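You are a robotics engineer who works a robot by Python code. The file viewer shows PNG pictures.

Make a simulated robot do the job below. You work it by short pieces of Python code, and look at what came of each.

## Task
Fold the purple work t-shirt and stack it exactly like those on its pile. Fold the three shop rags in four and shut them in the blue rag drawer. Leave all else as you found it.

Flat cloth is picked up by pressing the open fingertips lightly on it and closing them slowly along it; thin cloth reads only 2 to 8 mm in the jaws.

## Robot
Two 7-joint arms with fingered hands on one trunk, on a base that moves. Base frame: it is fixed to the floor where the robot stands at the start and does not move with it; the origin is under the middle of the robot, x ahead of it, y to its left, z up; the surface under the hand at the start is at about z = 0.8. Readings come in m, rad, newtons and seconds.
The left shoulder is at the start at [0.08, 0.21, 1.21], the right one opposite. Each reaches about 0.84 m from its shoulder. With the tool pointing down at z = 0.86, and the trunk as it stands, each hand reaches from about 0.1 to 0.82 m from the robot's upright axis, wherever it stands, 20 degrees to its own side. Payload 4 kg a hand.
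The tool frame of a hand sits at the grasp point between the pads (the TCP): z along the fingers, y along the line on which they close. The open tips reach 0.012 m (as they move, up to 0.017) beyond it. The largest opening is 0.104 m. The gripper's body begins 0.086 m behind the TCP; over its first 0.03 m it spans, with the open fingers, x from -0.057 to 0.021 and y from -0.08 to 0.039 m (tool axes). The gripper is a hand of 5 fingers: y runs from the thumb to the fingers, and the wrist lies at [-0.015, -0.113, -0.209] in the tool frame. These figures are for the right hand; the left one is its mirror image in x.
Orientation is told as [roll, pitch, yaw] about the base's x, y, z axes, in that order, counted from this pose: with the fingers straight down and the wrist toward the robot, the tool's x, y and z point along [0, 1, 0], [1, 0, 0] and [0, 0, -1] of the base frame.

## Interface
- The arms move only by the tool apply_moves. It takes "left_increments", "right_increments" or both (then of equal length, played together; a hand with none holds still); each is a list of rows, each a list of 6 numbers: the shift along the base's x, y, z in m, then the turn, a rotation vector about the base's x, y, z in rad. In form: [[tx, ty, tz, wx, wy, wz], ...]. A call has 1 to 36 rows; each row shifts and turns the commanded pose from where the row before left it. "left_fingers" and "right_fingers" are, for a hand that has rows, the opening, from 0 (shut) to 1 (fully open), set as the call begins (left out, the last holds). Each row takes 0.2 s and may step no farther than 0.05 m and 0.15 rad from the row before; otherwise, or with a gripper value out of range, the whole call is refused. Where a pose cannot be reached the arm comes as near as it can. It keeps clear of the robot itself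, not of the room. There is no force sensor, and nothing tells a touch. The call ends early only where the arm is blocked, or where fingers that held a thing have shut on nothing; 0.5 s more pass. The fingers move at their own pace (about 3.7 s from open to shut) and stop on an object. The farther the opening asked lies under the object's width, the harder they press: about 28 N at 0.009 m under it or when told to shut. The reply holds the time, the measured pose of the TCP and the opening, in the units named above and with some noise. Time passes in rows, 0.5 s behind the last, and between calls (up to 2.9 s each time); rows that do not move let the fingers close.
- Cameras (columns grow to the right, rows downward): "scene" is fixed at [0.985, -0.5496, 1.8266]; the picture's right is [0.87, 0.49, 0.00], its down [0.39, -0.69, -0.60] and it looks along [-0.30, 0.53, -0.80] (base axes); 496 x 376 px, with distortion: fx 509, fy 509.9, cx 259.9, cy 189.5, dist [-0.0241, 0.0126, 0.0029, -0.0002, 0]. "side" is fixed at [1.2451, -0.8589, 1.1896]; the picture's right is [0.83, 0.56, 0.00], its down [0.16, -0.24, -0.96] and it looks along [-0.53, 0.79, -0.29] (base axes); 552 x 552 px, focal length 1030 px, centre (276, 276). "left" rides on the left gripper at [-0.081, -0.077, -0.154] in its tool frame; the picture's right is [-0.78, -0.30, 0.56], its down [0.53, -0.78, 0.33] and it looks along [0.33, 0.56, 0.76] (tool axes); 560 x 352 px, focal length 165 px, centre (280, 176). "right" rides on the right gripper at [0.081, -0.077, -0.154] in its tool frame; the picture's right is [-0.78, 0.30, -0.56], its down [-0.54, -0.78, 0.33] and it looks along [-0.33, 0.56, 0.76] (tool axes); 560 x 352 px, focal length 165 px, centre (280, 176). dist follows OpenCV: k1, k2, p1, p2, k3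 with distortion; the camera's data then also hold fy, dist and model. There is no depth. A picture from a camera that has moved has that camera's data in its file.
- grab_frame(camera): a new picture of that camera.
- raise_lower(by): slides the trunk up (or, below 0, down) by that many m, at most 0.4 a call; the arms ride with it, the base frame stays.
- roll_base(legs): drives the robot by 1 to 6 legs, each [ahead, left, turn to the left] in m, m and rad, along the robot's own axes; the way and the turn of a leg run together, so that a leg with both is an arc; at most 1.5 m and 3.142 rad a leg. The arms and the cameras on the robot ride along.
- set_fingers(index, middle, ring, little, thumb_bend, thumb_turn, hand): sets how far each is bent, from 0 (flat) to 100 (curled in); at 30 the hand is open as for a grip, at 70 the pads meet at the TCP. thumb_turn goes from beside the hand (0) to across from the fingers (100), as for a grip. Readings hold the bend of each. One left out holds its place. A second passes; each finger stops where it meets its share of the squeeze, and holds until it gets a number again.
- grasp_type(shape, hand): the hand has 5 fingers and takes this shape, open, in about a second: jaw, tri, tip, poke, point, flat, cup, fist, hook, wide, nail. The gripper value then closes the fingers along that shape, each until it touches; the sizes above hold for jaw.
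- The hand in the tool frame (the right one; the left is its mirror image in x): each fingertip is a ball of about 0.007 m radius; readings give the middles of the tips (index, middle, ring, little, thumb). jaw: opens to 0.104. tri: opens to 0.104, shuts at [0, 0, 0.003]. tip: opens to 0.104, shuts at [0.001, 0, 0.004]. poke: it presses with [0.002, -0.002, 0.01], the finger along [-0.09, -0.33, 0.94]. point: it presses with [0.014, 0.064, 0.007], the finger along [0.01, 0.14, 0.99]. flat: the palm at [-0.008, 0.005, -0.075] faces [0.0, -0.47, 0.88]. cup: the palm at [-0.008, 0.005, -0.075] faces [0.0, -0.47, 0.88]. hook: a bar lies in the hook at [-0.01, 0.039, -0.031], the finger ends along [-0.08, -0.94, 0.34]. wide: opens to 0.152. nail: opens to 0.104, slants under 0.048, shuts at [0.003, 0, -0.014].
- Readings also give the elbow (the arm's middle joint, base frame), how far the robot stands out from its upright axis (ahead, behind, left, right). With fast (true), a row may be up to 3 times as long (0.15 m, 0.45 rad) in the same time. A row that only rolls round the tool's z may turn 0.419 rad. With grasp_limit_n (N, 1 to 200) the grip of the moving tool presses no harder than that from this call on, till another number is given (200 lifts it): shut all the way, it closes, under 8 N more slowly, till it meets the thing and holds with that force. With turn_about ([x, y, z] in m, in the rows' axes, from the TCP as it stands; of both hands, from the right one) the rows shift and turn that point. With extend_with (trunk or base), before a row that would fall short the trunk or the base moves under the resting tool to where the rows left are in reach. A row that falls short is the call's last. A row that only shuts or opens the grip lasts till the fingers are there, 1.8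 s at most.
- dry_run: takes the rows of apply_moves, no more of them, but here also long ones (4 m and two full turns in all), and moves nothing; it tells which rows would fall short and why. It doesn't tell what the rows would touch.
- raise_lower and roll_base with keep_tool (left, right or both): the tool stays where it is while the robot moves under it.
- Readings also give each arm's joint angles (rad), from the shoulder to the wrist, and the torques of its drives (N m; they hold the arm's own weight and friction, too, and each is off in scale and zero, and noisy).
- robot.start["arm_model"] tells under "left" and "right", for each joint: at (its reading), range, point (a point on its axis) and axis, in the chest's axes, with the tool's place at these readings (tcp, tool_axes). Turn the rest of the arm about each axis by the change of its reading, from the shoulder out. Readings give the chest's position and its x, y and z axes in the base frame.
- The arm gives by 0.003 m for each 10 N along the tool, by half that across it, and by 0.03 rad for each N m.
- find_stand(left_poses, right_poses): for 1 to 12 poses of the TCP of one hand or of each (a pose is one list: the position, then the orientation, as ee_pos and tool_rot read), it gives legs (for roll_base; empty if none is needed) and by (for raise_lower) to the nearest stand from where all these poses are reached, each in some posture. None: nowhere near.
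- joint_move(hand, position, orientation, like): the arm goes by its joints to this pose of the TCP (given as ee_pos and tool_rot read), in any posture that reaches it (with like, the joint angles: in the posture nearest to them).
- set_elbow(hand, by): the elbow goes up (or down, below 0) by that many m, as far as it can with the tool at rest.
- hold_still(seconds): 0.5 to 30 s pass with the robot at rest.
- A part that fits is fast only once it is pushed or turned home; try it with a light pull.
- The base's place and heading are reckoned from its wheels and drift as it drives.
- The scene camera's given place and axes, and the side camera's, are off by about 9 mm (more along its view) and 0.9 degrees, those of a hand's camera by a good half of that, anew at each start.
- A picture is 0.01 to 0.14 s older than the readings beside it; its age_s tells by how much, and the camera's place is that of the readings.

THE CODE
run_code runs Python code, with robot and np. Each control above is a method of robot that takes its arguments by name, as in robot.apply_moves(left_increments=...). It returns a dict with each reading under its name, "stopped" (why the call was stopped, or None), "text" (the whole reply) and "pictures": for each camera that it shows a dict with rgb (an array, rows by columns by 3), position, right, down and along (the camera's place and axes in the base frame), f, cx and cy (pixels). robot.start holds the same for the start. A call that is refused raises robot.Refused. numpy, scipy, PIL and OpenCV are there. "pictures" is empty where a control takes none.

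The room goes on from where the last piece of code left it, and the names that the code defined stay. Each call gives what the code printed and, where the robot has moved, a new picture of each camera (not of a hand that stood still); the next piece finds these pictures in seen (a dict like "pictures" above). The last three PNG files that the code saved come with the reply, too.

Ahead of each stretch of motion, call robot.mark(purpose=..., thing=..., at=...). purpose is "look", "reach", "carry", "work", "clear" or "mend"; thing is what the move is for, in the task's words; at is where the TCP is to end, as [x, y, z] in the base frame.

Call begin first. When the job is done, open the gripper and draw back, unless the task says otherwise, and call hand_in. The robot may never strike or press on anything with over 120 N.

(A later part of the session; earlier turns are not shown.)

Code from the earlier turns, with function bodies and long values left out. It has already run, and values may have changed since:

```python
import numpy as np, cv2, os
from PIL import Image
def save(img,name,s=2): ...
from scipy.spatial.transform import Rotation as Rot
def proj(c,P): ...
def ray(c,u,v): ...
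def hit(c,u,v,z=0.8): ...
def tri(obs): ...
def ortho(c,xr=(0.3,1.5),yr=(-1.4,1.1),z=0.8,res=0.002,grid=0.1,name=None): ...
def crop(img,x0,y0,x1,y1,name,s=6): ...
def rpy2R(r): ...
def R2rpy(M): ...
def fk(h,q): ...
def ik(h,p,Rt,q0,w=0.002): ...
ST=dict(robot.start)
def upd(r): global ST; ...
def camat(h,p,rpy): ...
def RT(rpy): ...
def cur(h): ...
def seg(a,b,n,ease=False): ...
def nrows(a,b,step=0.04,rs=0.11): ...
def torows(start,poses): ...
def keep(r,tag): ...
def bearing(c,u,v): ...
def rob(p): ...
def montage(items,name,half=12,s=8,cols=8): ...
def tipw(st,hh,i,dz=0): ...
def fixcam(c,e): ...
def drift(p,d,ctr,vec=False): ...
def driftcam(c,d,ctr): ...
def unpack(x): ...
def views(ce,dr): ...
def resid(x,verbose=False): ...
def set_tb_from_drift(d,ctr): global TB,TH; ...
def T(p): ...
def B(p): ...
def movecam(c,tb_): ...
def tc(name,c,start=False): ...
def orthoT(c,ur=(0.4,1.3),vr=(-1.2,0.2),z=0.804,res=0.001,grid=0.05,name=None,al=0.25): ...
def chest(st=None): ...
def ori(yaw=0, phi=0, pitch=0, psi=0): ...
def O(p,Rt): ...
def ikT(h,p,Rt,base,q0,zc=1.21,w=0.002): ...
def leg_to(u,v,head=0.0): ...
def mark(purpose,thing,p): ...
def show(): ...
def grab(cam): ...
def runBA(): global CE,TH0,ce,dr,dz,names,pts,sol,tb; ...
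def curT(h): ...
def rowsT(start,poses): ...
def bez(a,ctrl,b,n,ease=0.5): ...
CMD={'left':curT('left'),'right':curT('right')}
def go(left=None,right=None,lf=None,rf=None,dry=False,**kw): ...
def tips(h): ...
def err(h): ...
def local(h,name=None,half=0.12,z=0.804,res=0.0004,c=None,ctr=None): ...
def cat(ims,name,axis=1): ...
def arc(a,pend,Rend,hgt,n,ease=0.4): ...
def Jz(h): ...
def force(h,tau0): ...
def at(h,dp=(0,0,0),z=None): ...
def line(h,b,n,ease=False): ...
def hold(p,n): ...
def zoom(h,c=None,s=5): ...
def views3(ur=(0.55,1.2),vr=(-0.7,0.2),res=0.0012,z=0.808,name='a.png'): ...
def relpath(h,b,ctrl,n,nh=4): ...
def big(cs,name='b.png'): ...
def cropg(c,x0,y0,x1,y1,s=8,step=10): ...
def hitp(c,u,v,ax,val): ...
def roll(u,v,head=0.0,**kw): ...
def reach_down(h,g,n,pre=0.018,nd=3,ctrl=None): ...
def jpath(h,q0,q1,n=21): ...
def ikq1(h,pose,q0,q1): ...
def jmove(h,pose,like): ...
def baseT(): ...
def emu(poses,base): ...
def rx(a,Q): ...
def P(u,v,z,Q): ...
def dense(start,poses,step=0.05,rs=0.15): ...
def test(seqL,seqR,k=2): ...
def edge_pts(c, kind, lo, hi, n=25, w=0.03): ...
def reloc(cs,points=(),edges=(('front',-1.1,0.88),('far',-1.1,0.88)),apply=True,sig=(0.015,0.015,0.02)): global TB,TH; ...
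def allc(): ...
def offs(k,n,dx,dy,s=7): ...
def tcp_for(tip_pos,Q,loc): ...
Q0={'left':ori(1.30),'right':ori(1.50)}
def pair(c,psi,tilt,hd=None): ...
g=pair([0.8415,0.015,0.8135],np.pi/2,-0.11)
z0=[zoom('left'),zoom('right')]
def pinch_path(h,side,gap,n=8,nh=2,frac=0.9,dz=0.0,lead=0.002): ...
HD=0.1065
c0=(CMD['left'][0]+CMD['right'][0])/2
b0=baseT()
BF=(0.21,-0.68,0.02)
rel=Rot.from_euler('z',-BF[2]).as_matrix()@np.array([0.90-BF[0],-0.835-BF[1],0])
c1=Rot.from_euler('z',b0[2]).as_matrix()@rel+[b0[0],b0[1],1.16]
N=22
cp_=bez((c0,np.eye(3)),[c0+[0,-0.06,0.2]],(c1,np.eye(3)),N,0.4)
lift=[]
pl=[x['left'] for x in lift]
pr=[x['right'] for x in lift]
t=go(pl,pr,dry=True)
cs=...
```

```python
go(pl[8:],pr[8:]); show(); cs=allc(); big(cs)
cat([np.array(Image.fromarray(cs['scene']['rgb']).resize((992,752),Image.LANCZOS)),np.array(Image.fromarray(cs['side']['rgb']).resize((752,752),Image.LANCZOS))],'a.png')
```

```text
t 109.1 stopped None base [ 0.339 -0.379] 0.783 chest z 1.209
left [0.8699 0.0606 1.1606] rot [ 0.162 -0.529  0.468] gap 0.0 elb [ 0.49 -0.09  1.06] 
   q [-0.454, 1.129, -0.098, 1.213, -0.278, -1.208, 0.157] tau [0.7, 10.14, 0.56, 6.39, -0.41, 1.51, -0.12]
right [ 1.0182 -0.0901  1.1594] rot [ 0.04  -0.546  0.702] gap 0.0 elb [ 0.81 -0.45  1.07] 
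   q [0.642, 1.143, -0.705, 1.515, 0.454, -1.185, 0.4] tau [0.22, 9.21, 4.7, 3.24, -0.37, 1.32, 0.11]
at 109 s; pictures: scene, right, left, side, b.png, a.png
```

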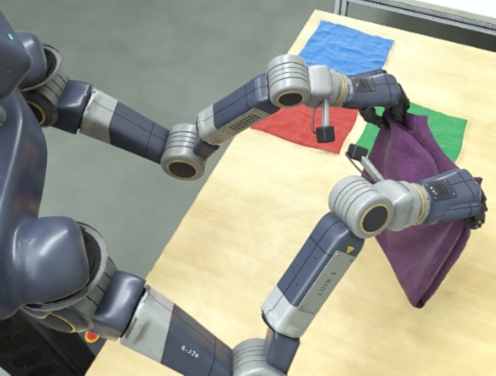

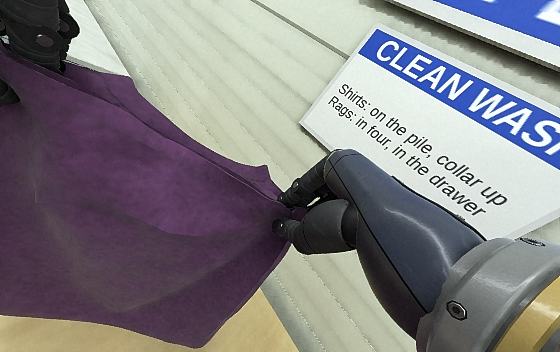

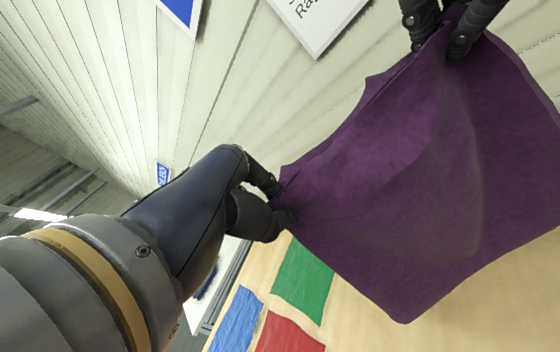

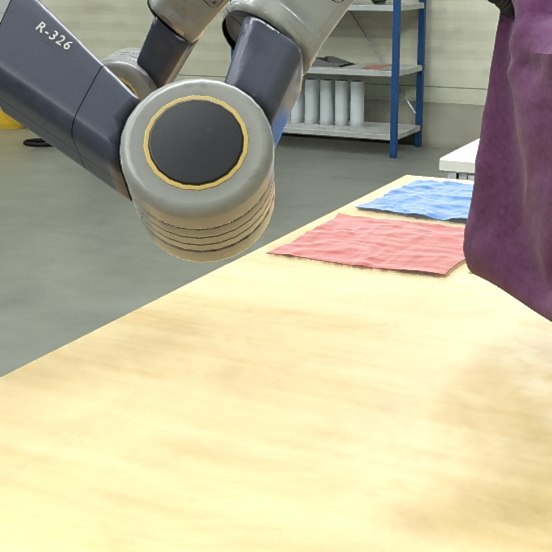

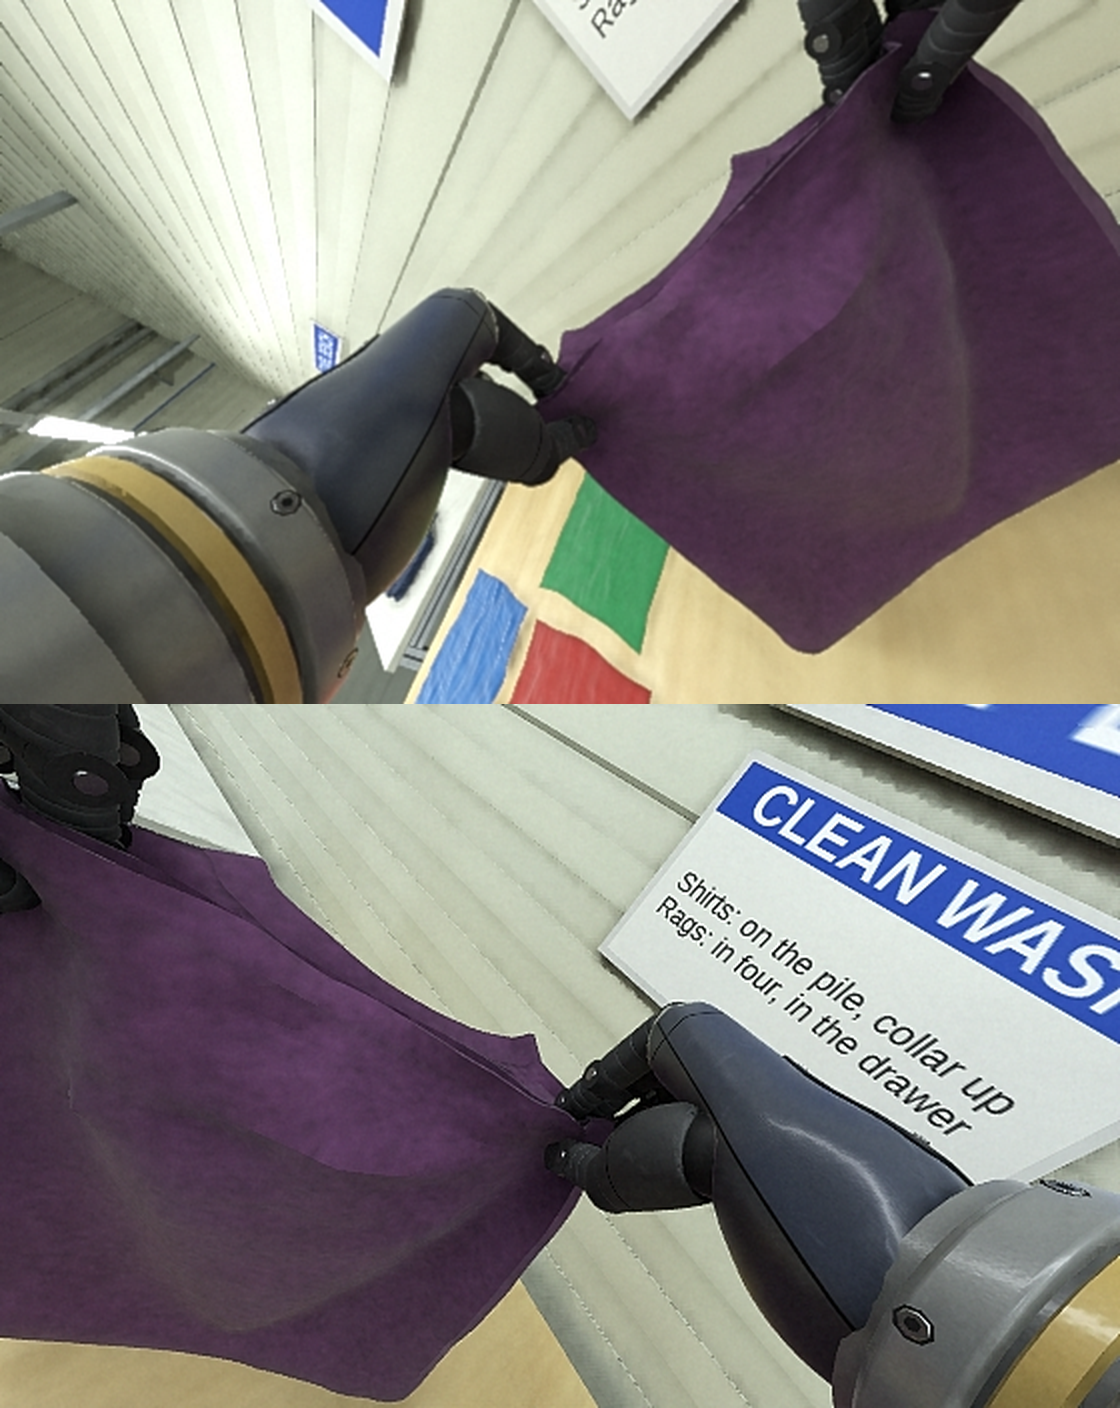

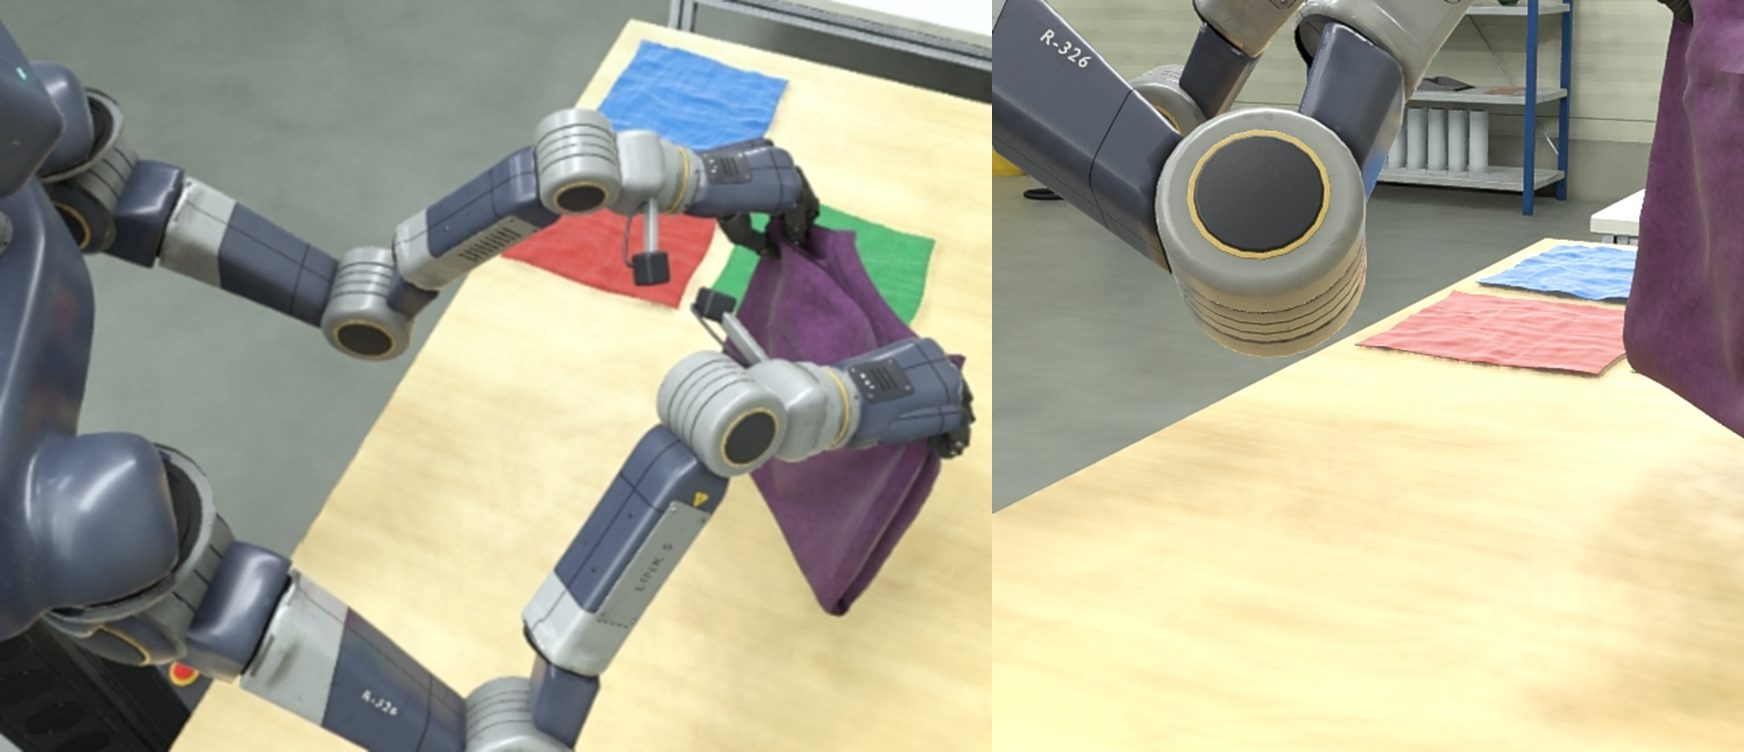

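```python
pa_,e1=tri([(cs['left'],404,323),(cs['side'],467,270)]); pb_,e2=tri([(cs['right'],200,347),(cs['scene'],419,306)]); print(pa_.round(3),e1,pb_.round(3),e2)
cc=(CMD['left'][0]+CMD['right'][0])/2; print('bottom rel. to hands',Rot.from_euler('z',-b0[2]).as_matrix()@(pa_-cc),Rot.from_euler('z',-b0[2]).as_matrix()@(pb_-cc))
if min(pa_[2],pb_[2])>0.865:
    mark('carry','purple work t-shirt',[0.9,-0.73,1.16])
    roll(*BF); show(); cs=allc(); big(cs); reloc(cs,edges=(('front',-1.1,0.88),('far',-1.1,0.88),('right',0.46,1.25)),apply=False)
    cat([orthoT(cs[k],(0.4,1.1),(-1.2,-0.5),z=0.846,res=0.001) for k in('left','right')],'a.png')
```

```text
[0.833 0.067 0.873] [array([0.7, 1.7]), array([ 1.9, -0.4])] [ 1.024 -0.142  0.889] [array([ 2.3, -4.2]), array([-2.6,  0.5])]
bottom rel. to hands [-0.02190704  0.13577282 -0.28666705] [-0.03405467 -0.14724762 -0.2709985 ]
t 112.4 stopped None base [ 0.208 -0.681] 0.025 chest z 1.209
left [ 0.8989 -0.7214  1.1601] rot [ 0.162 -0.531 -0.29 ] gap 0.0 elb [ 0.52 -0.57  1.06] 
   q [-0.452, 1.127, -0.098, 1.216, -0.278, -1.206, 0.157] tau [0.63, 10.08, 0.91, 5.3, -0.41, 1.51, -0.11]
right [ 0.9032 -0.9338  1.16  ] rot [ 0.042 -0.548 -0.056] gap 0.0 elb [ 0.5  -1.05  1.07] 
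   q [0.642, 1.145, -0.703, 1.513, 0.456, -1.185, 0.4] tau [-0.1, 9.74, 4.25, 2.76, -0.45, 1.41, 0.12]
edges 13 0.11 {('left', 'far'): (9, 0.07), ('right', 'right'): (4, 0.04)} pts []
shift [-0.0057  0.0032  0.009 ]
at 113 s; pictures: scene, right, left, side, b.png, a.png
```

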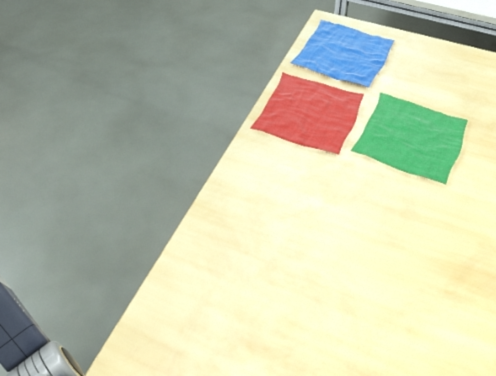

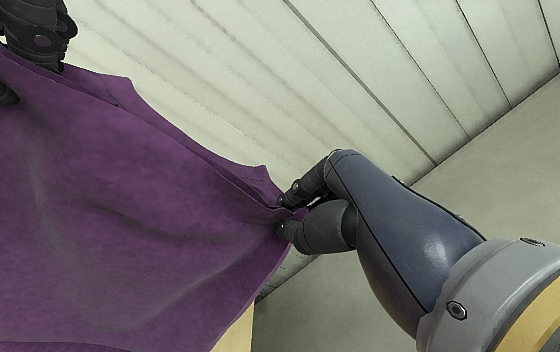

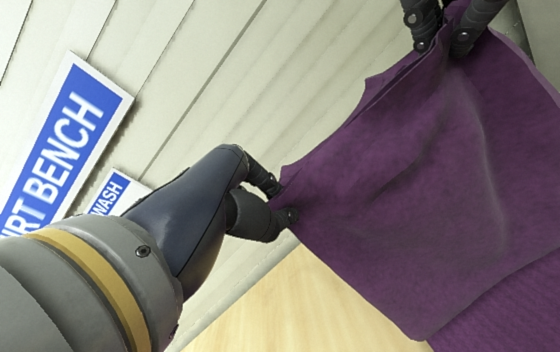

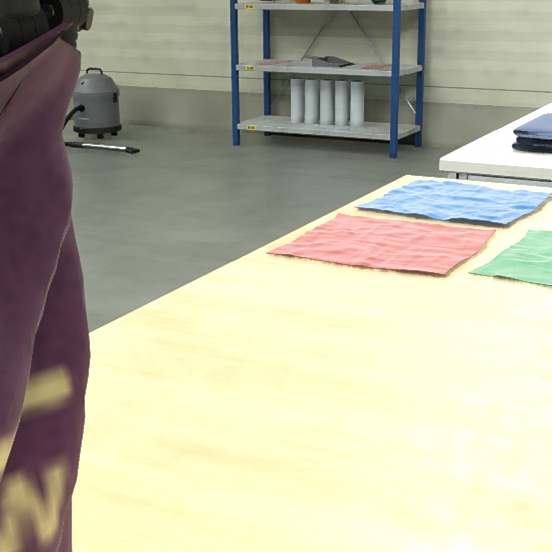

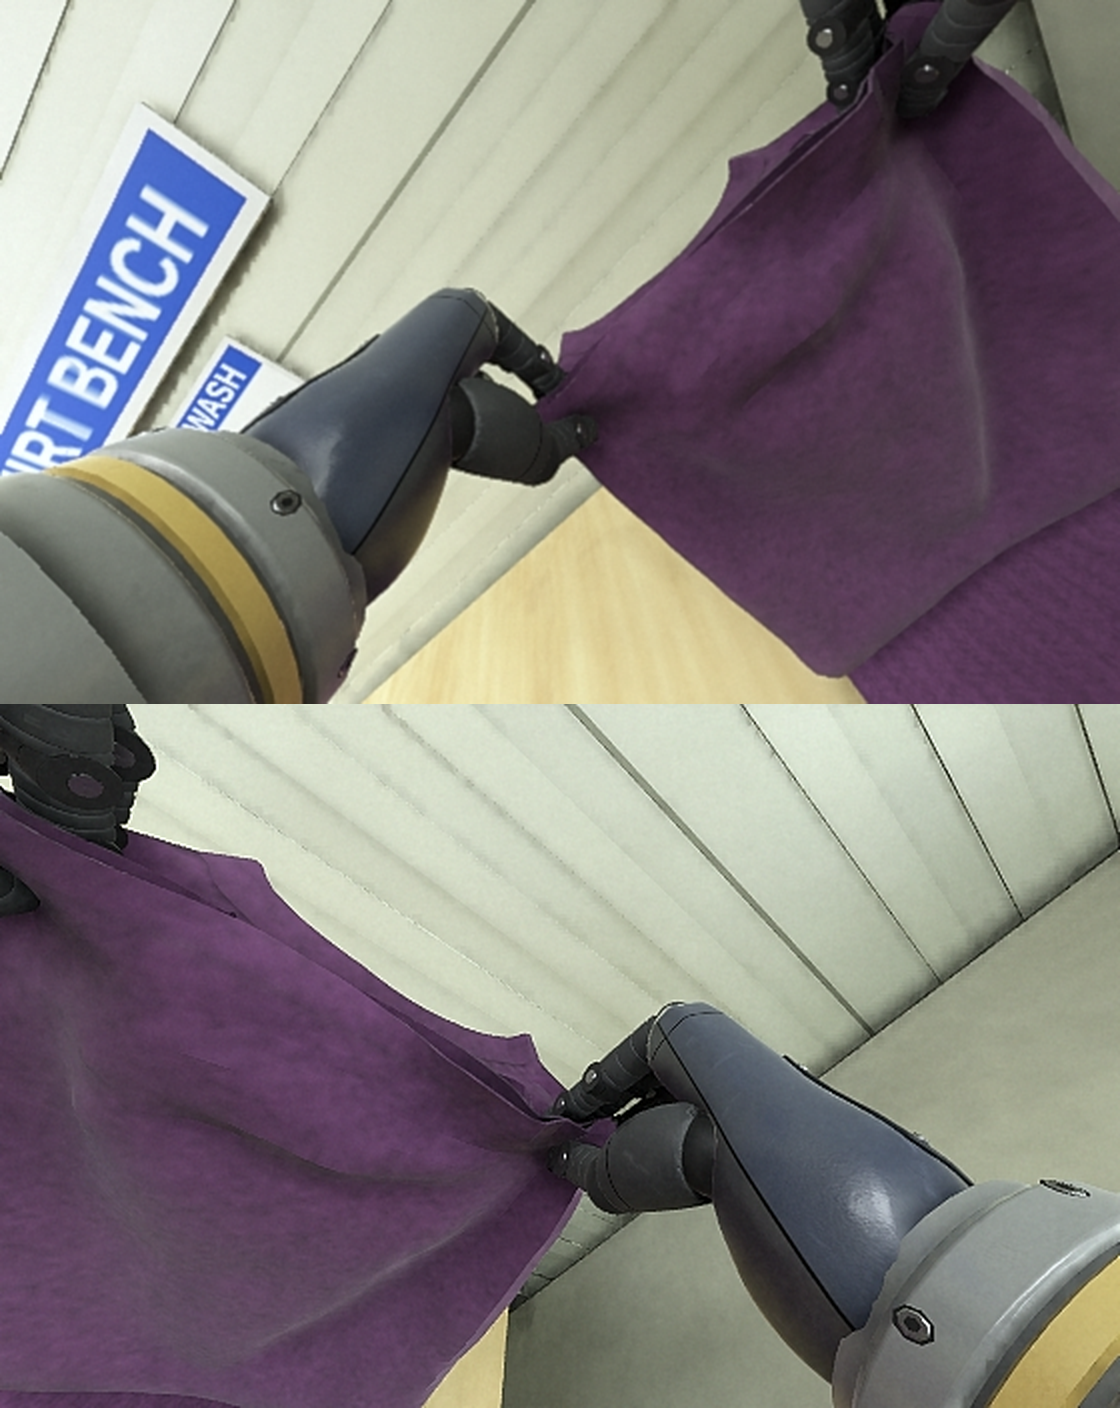

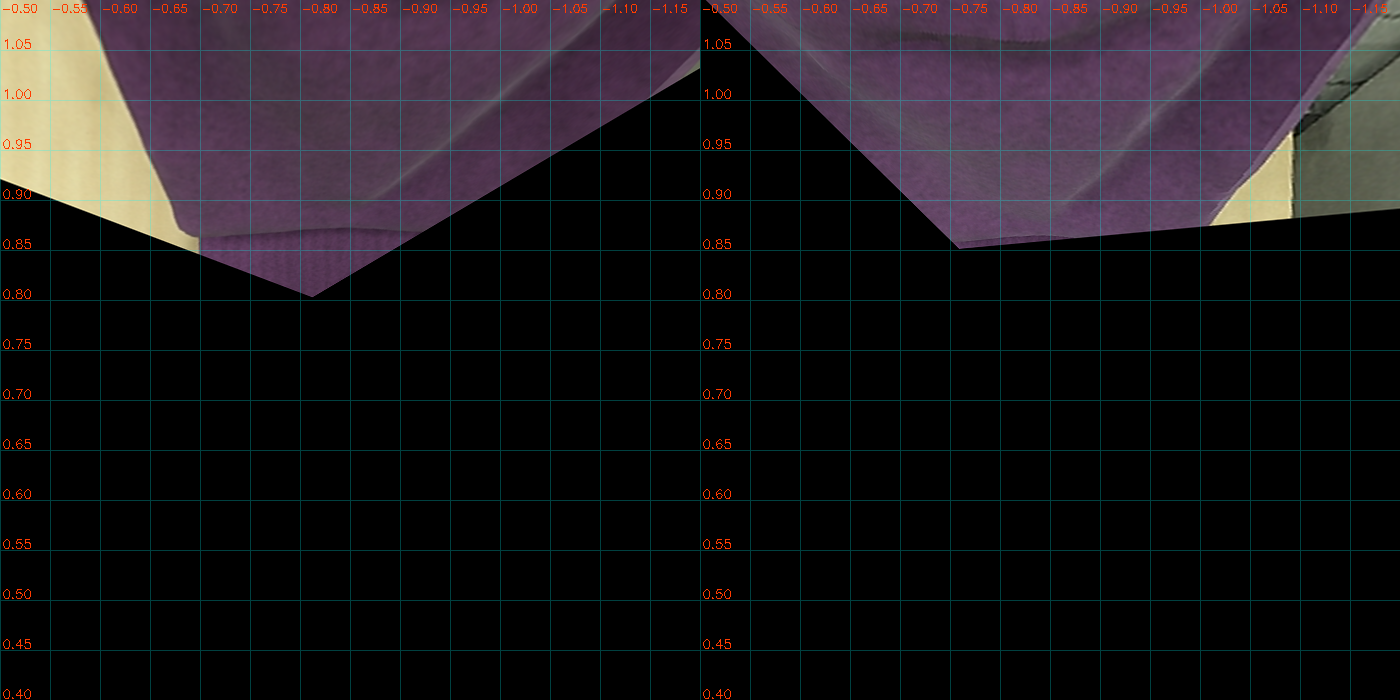

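```python
cs=allc()
reloc(cs,edges=(('front',-1.1,0.88),('far',-1.1,0.88),('right',0.46,1.25)),apply=True,sig=(0.01,0.006,0.008))
cc=(CMD['left'][0]+CMD['right'][0])/2; d=CMD['left'][0]-CMD['right'][0]; psi0=np.arctan2(-d[0],d[1]); print(cc,psi0)
cat([orthoT(cs[k],(0.75,1.1),(-1.15,-0.6),z=0.846,res=0.001) for k in('left','right')],'c.png')
I3=np.eye(3)
ca=np.array([0.912,-0.829,1.132]); cb=np.array([0.622,-0.835,0.885])
cs1=[c for c,_ in seg((cc,I3),(ca,I3),3,True)]; cs2=[c for c,_ in bez((ca,I3),[[0.735,-0.833,1.04]],(cb,I3),20,0.3)]
lay=[pair(c,psi0+(0.02-psi0)*(i+1)/3,0.55) for i,c in enumerate(cs1)]+[pair(c,0.02,0.55+0.1*(i+1)/20) for i,c in enumerate(cs2)]
pl=[x['left'] for x in lay]; pr=[x['right'] for x in lay]
t=go(pl,pr,dry=True)
if t.startswith('every'):
    mark('carry','purple work t-shirt',pl[-1][0])
    go(pl[:19],pr[:19]); show(); cs=allc(); big(cs)
    cat([orthoT(cs[k],(0.4,1.1),(-1.2,-0.5),z=0.846,res=0.001) for k in('left','right')],'a.png')
```

```text
edges 11 0.09 {('left', 'far'): (6, 0.22), ('right', 'right'): (5, 0.21)} pts []
shift [-0.0059  0.004   0.0073]
[ 0.89620785 -0.81855035  1.16005   ] 0.027854220388217416
every row is in reach
left fingertips at the last pose, as now bent (base frame): [[0.698, -0.658, 0.883], [0.699, -0.646, 0.885], [0.694, -0.625, 0.89], [0.69, -0.611, 0.903], [0.684, -0.653, 0.876]]
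right fingertips at the last pose, as now bent (base frame): [[0.724, -0.855, 0.885], [0.728, -0.874, 0.883], [0.722, -0.889, 0.884], [0.716, -0.906, 0.894], [0.711, -0.867, 0.875]]
t 121.0 stopped None base [ 0.203 -0.677] 0.033 chest z 1.2094
left [ 0.6606 -0.728   0.937 ] rot [ 0.199 -0.599 -0.313] gap 0.0 elb [ 0.3  -0.47  0.91] 
   q [-0.672, 0.131, -0.302, 1.848, -0.864, -1.063, 0.691] tau [-0.15, 4.04, 0.55, 6.91, -1.29, 1.08, 0.07]
right [ 0.6652 -0.9405  0.937 ] rot [ 0.056 -0.625 -0.07 ] gap 0.0 elb [ 0.24 -0.76  0.94] 
   q [1.295, -0.393, -0.644, 2.178, 0.663, -0.897, -0.864] tau [0.47, -0.26, -1.74, 5.5, 0.51, 1.02, 0.11]
at 121 s; pictures: scene, right, left, side, c.png, b.png, a.png
```

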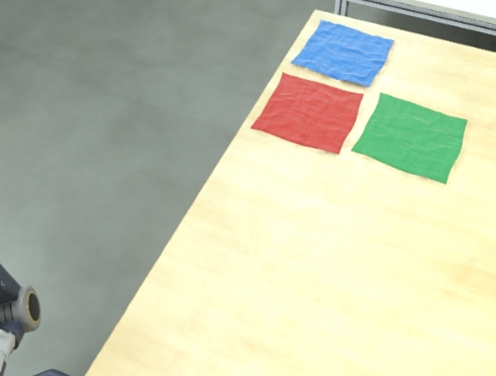

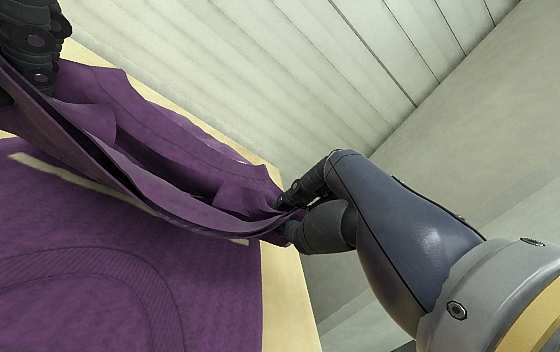

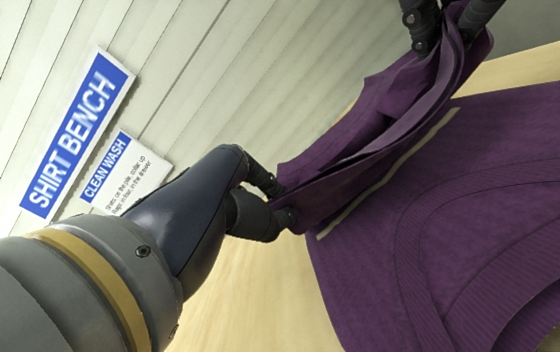

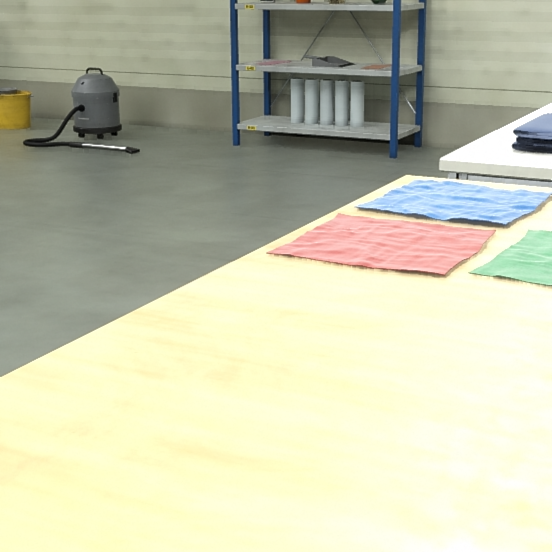

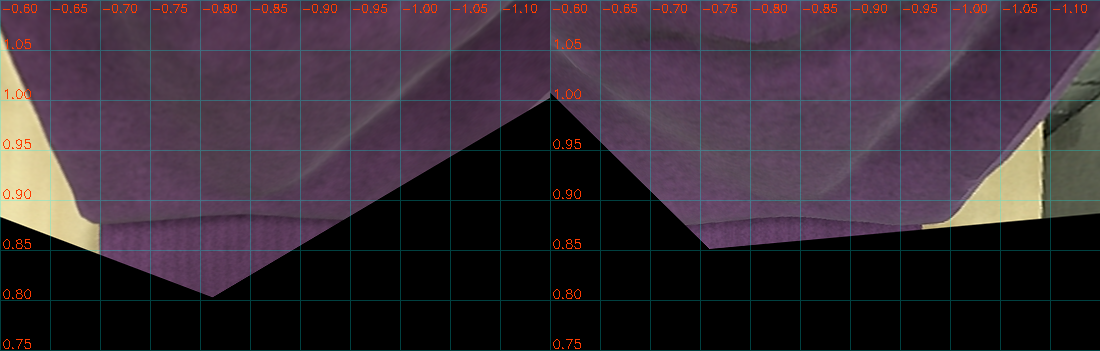

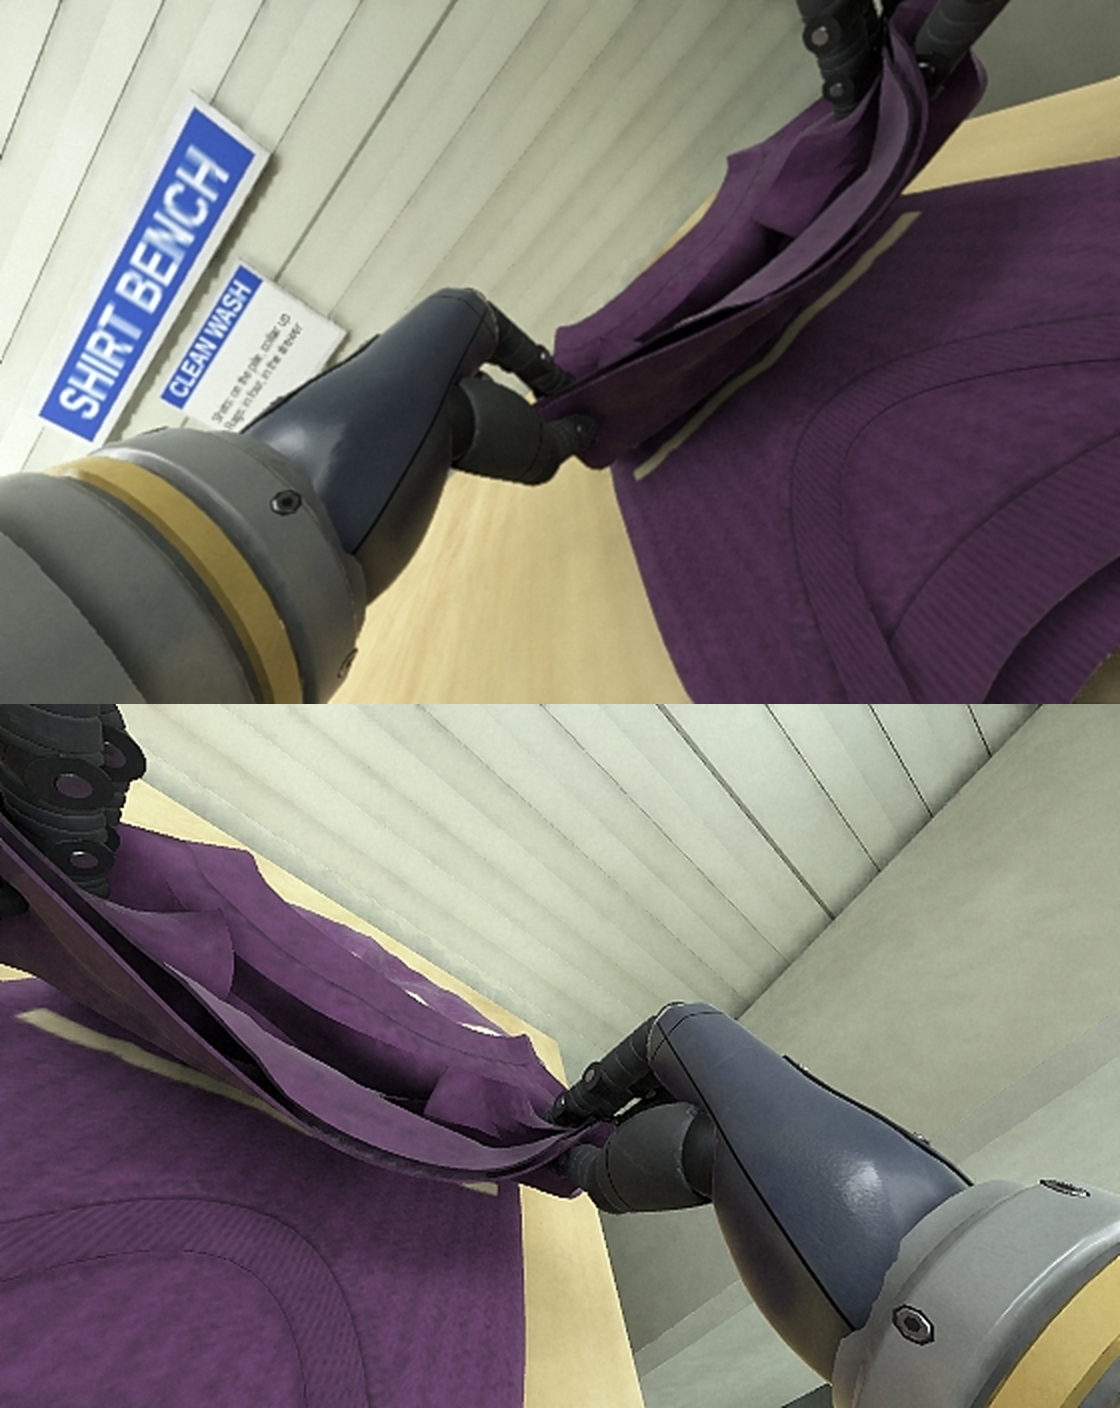

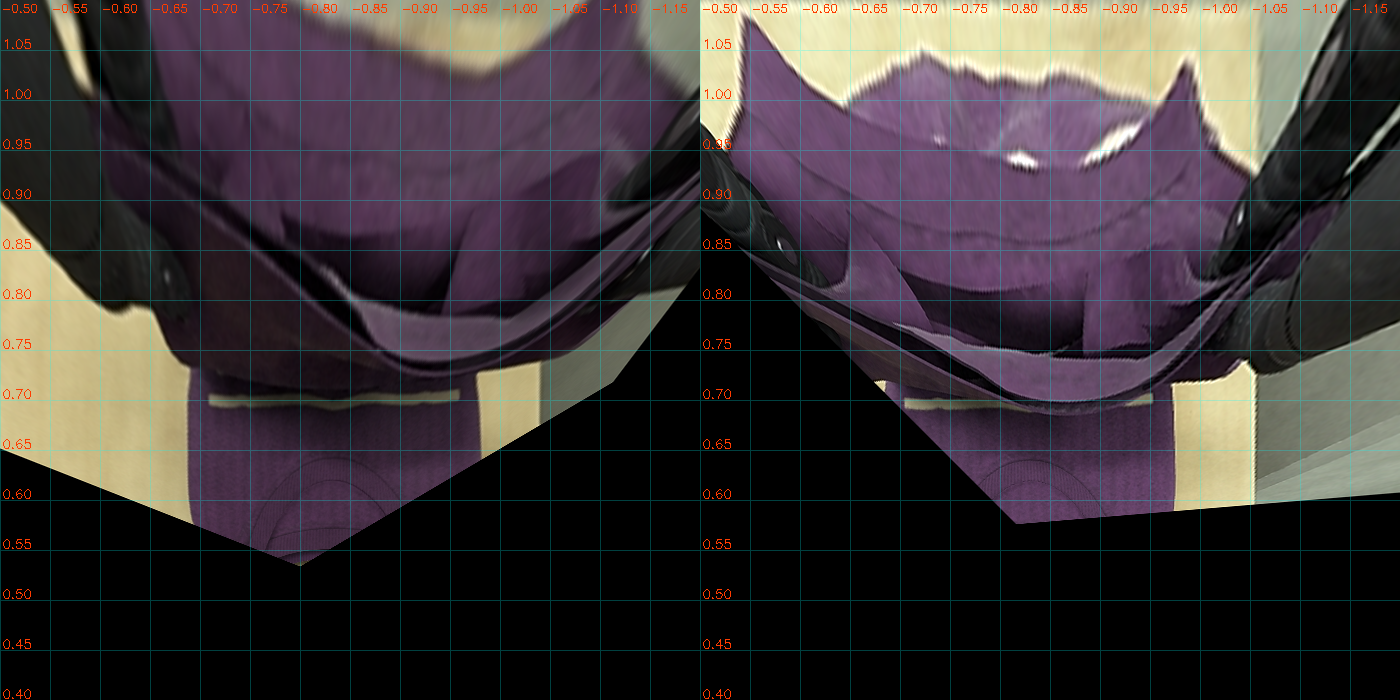

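```python
print(ST['clock'],CMD['left'][0],CMD['right'][0])
cc=(CMD['left'][0]+CMD['right'][0])/2; cb=np.array([0.629,-0.831,0.883])
lay=[pair(c,0.02,0.63) for c,_ in seg((cc,I3),(cb,I3),5,True)]
mark('carry','purple work t-shirt',lay[-1]['left'][0])
go([x['left'] for x in lay],[x['right'] for x in lay]); show(); cs=allc(); big(cs,'c.png')
ce_=np.array([0.62,-0.831,0.97])
out=[pair(cb,0.02,0.63)]*4+[pair(c,0.02,0.63-0.55*max(0,(i-2)/9)) for i,(c,_) in enumerate(bez((cb,I3),[[0.56,-0.831,0.89],[0.57,-0.831,0.95]],(ce_,I3),12,0.3))]
pl=[x['left'] for x in out]; pr=[x['right'] for x in out]
t=go(pl,pr,dry=True)
if t.startswith('every'):
    mark('clear','purple work t-shirt',pl[-1][0])
    go(pl,pr,0.38,0.38); show(); cs=allc(); big(cs)
    cat([orthoT(cs[k],(0.45,1.0),(-1.1,-0.55),z=0.87,res=0.0008) for k in('left','right')],'a.png')
```

```text
121.0 [ 0.66073328 -0.72777228  0.9365691 ] [ 0.66499299 -0.94072968  0.9365691 ]
t 122.9 stopped None base [ 0.203 -0.677] 0.033 chest z 1.2092
left [ 0.6272 -0.7244  0.8839] rot [ 0.19  -0.604 -0.308] gap 0.0 elb [ 0.26 -0.44  0.91] 
   q [-0.7, -0.021, -0.335, 1.799, -1.042, -0.984, 0.916] tau [0.22, 3.25, 0.32, 7.31, -1.05, 0.54, -0.09]
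right [ 0.6308 -0.9377  0.8836] rot [ 0.056 -0.627 -0.07 ] gap 0.0 elb [ 0.22 -0.72  0.96] 
   q [1.234, -0.56, -0.408, 2.098, 0.96, -0.866, -1.255] tau [0.17, -1.29, -1.89, 5.68, 0.51, 0.41, 0.12]
every row is in reach
left fingertips at the last pose, as now bent (base frame): [[0.695, -0.655, 0.966], [0.696, -0.643, 0.966], [0.693, -0.621, 0.971], [0.696, -0.606, 0.983], [0.678, -0.65, 0.966]]
right fingertips at the last pose, as now bent (base frame): [[0.72, -0.852, 0.965], [0.723, -0.87, 0.964], [0.719, -0.886, 0.969], [0.72, -0.902, 0.982], [0.705, -0.864, 0.966]]
t 128.4 stopped None base [ 0.203 -0.677] 0.033 chest z 1.209
left [ 0.6179 -0.7256  0.97  ] rot [ 0.024 -0.072 -0.254] gap 0.0395 elb [ 0.38 -0.53  0.94] 
   q [-0.653, 0.503, -0.215, 1.915, -0.293, -1.785, 0.421] tau [0.64, 6.46, 1.14, 4.93, -0.5, 0.97, -0.12]
right [ 0.622  -0.9383  0.9702] rot [ 0.009 -0.075 -0.051] gap 0.0408 elb [ 0.32 -0.97  0.92] 
   q [1.126, 0.365, -0.855, 2.281, 0.36, -1.758, 0.096] tau [0.47, 3.13, 1.58, 3.49, -0.06, 1.06, 0.05]
at 128 s; pictures: scene, right, left, side, c.png, b.png, a.png
```

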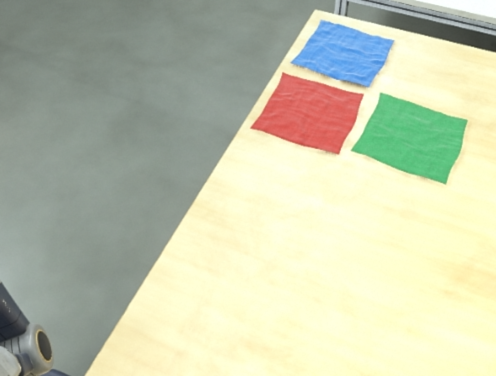

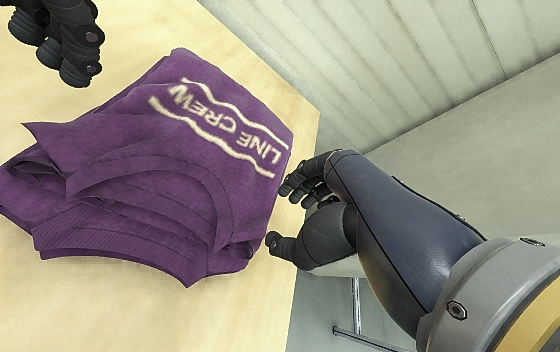

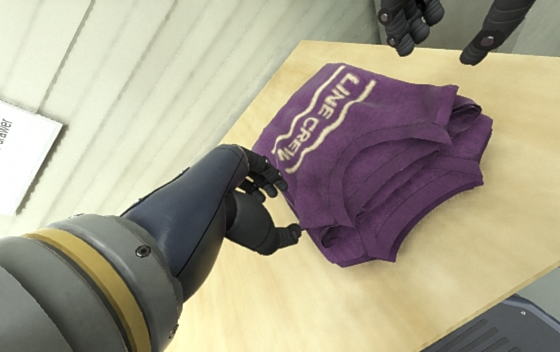

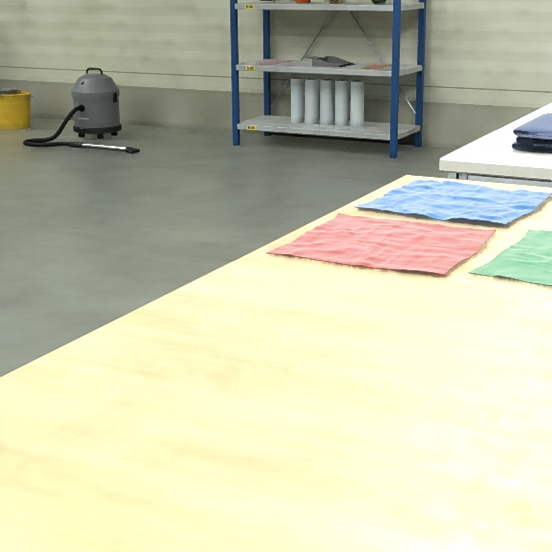

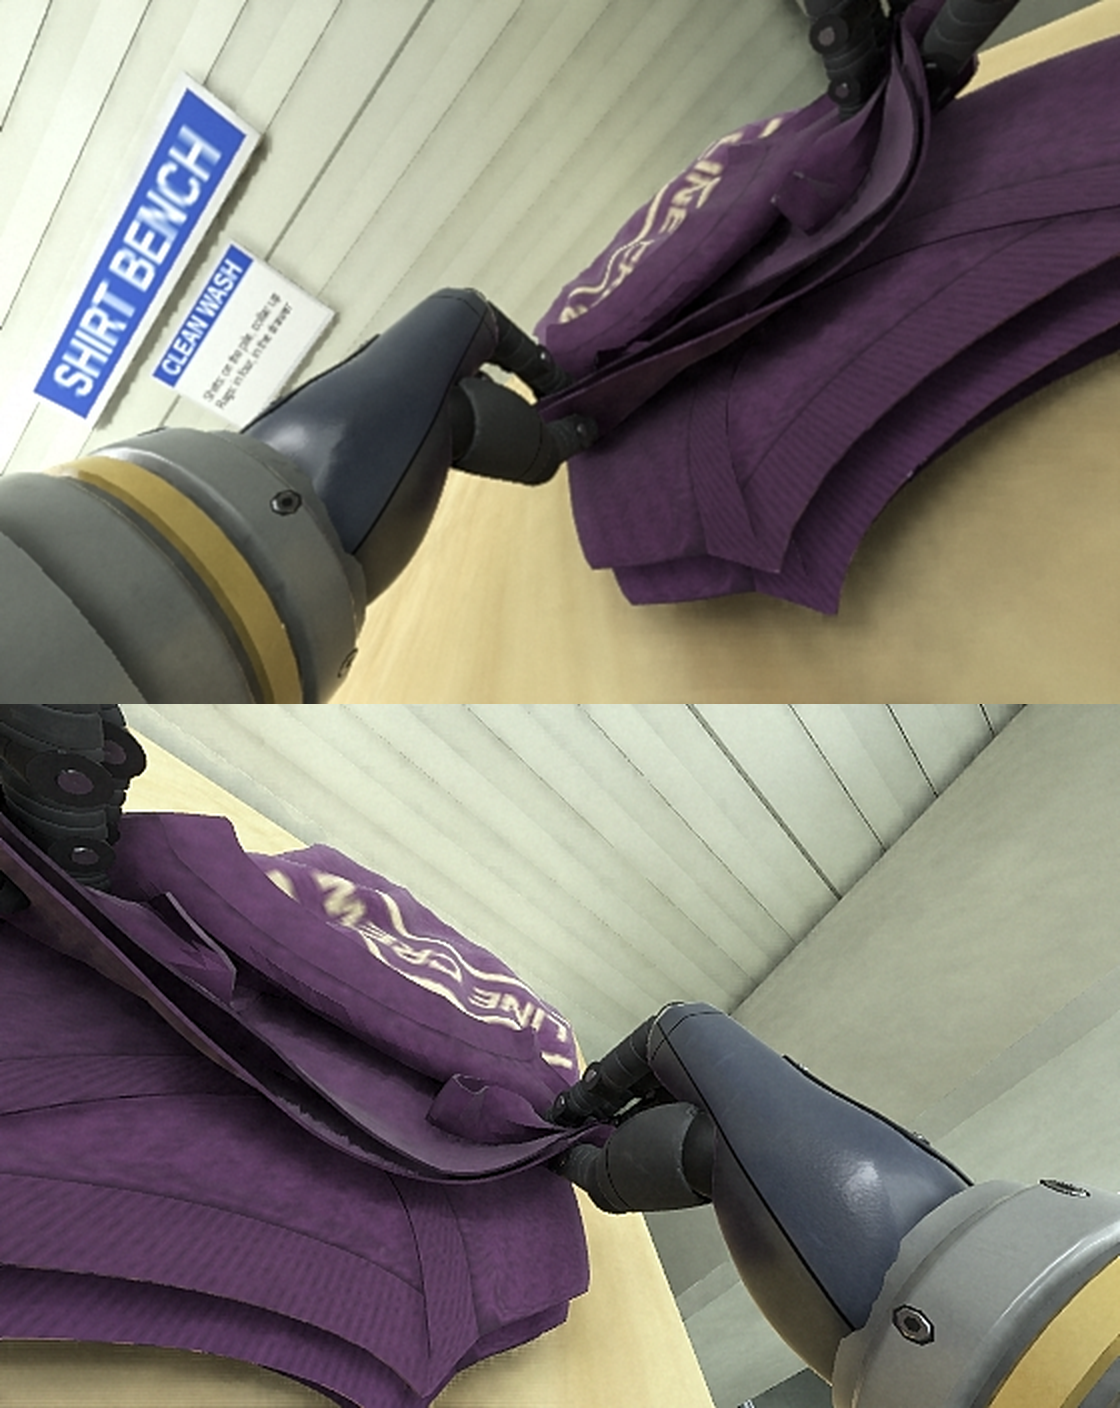

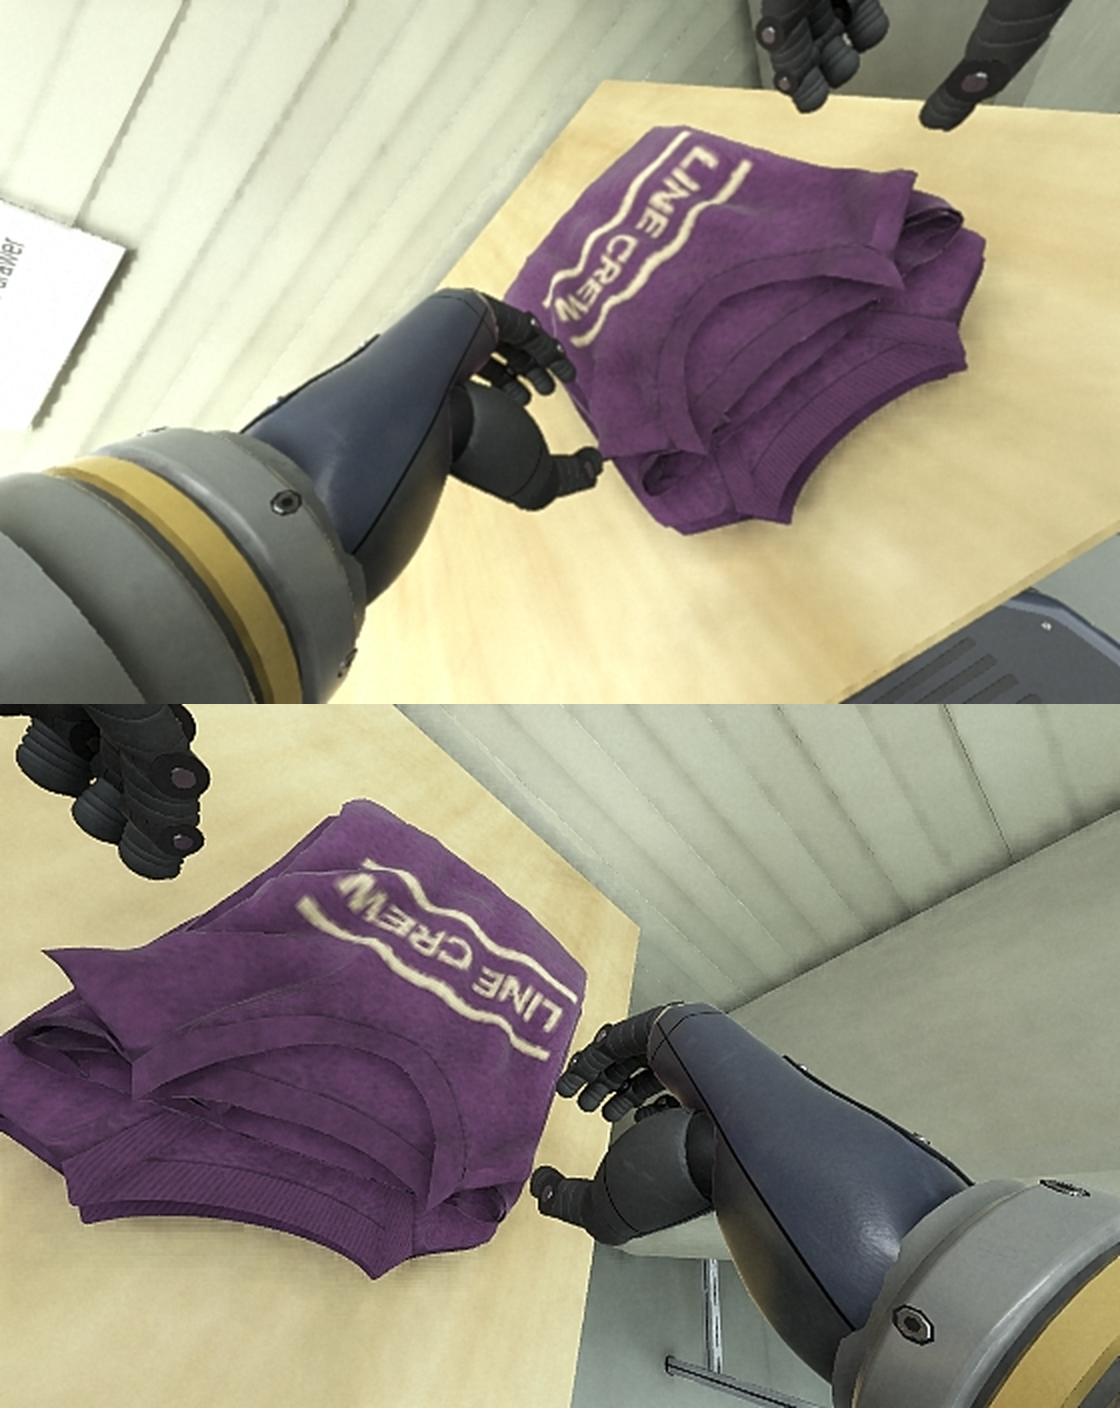

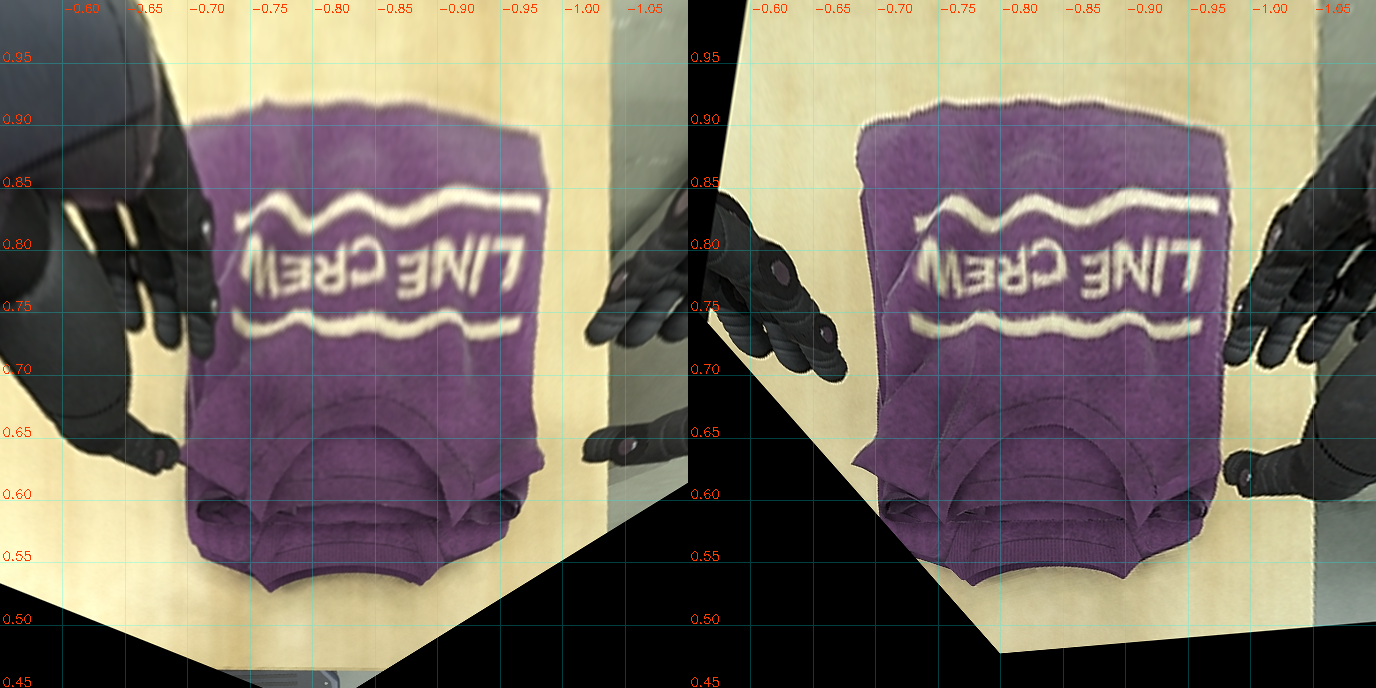

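```python
Image.fromarray(cropg(cs['left'],245,50,505,280,6)).save('a.png')
Image.fromarray(cropg(cs['right'],0,40,300,300,5)).save('b.png')
F={'collarL':((353,228),(66,198)),'collarR':((452,144),(215,254)),'shL':((300,229),(21,123)),'shR':((458.5,85),(252,252)),'bar near L':((289,173),(149,101)),'bar near R':((376,82),(273,178)),'bar far R':((344,67),(287,149)),'bar far L':((272,153),(181,82)),'pileCL':((396,262),(42,259)),'pileCR':((483,184),(187.5,288))}
for n,(a,b) in F.items():
    p,e=tri([(cs['left'],*a),(cs['right'],*b)]); print(n,p.round(3),e)
```

```text
collarL [ 0.58  -0.758  0.88 ] [array([0., 0.]), array([ 0. , -0.1])]
collarR [ 0.578 -0.911  0.873] [array([0.7, 0.1]), array([ 0. , -0.5])]
shL [ 0.618 -0.704  0.904] [array([0.2, 0.1]), array([ 0.1, -0.3])]
shR [ 0.584 -0.92   0.956] [array([10.7, -2.5]), array([-1.6, -6.6])]
bar near L [ 0.717 -0.742  0.895] [array([-0.3, -0.2]), array([-0.1,  0.5])]
bar near R [ 0.721 -0.951  0.888] [array([-0.3, -0.1]), array([-0. ,  0.2])]
bar far R [ 0.797 -0.957  0.899] [array([-0., -0.]), array([-0.,  0.])]
bar far L [ 0.794 -0.742  0.89 ] [array([1.1, 0.5]), array([ 0.3, -1.8])]
pileCL [ 0.528 -0.763  0.826] [array([-0.7, -0.4]), array([-0.3,  0.8])]
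pileCR [ 0.536 -0.909  0.817] [array([0.3, 0. ]), array([ 0. , -0.2])]
at 128 s; pictures: a.png, b.png
```

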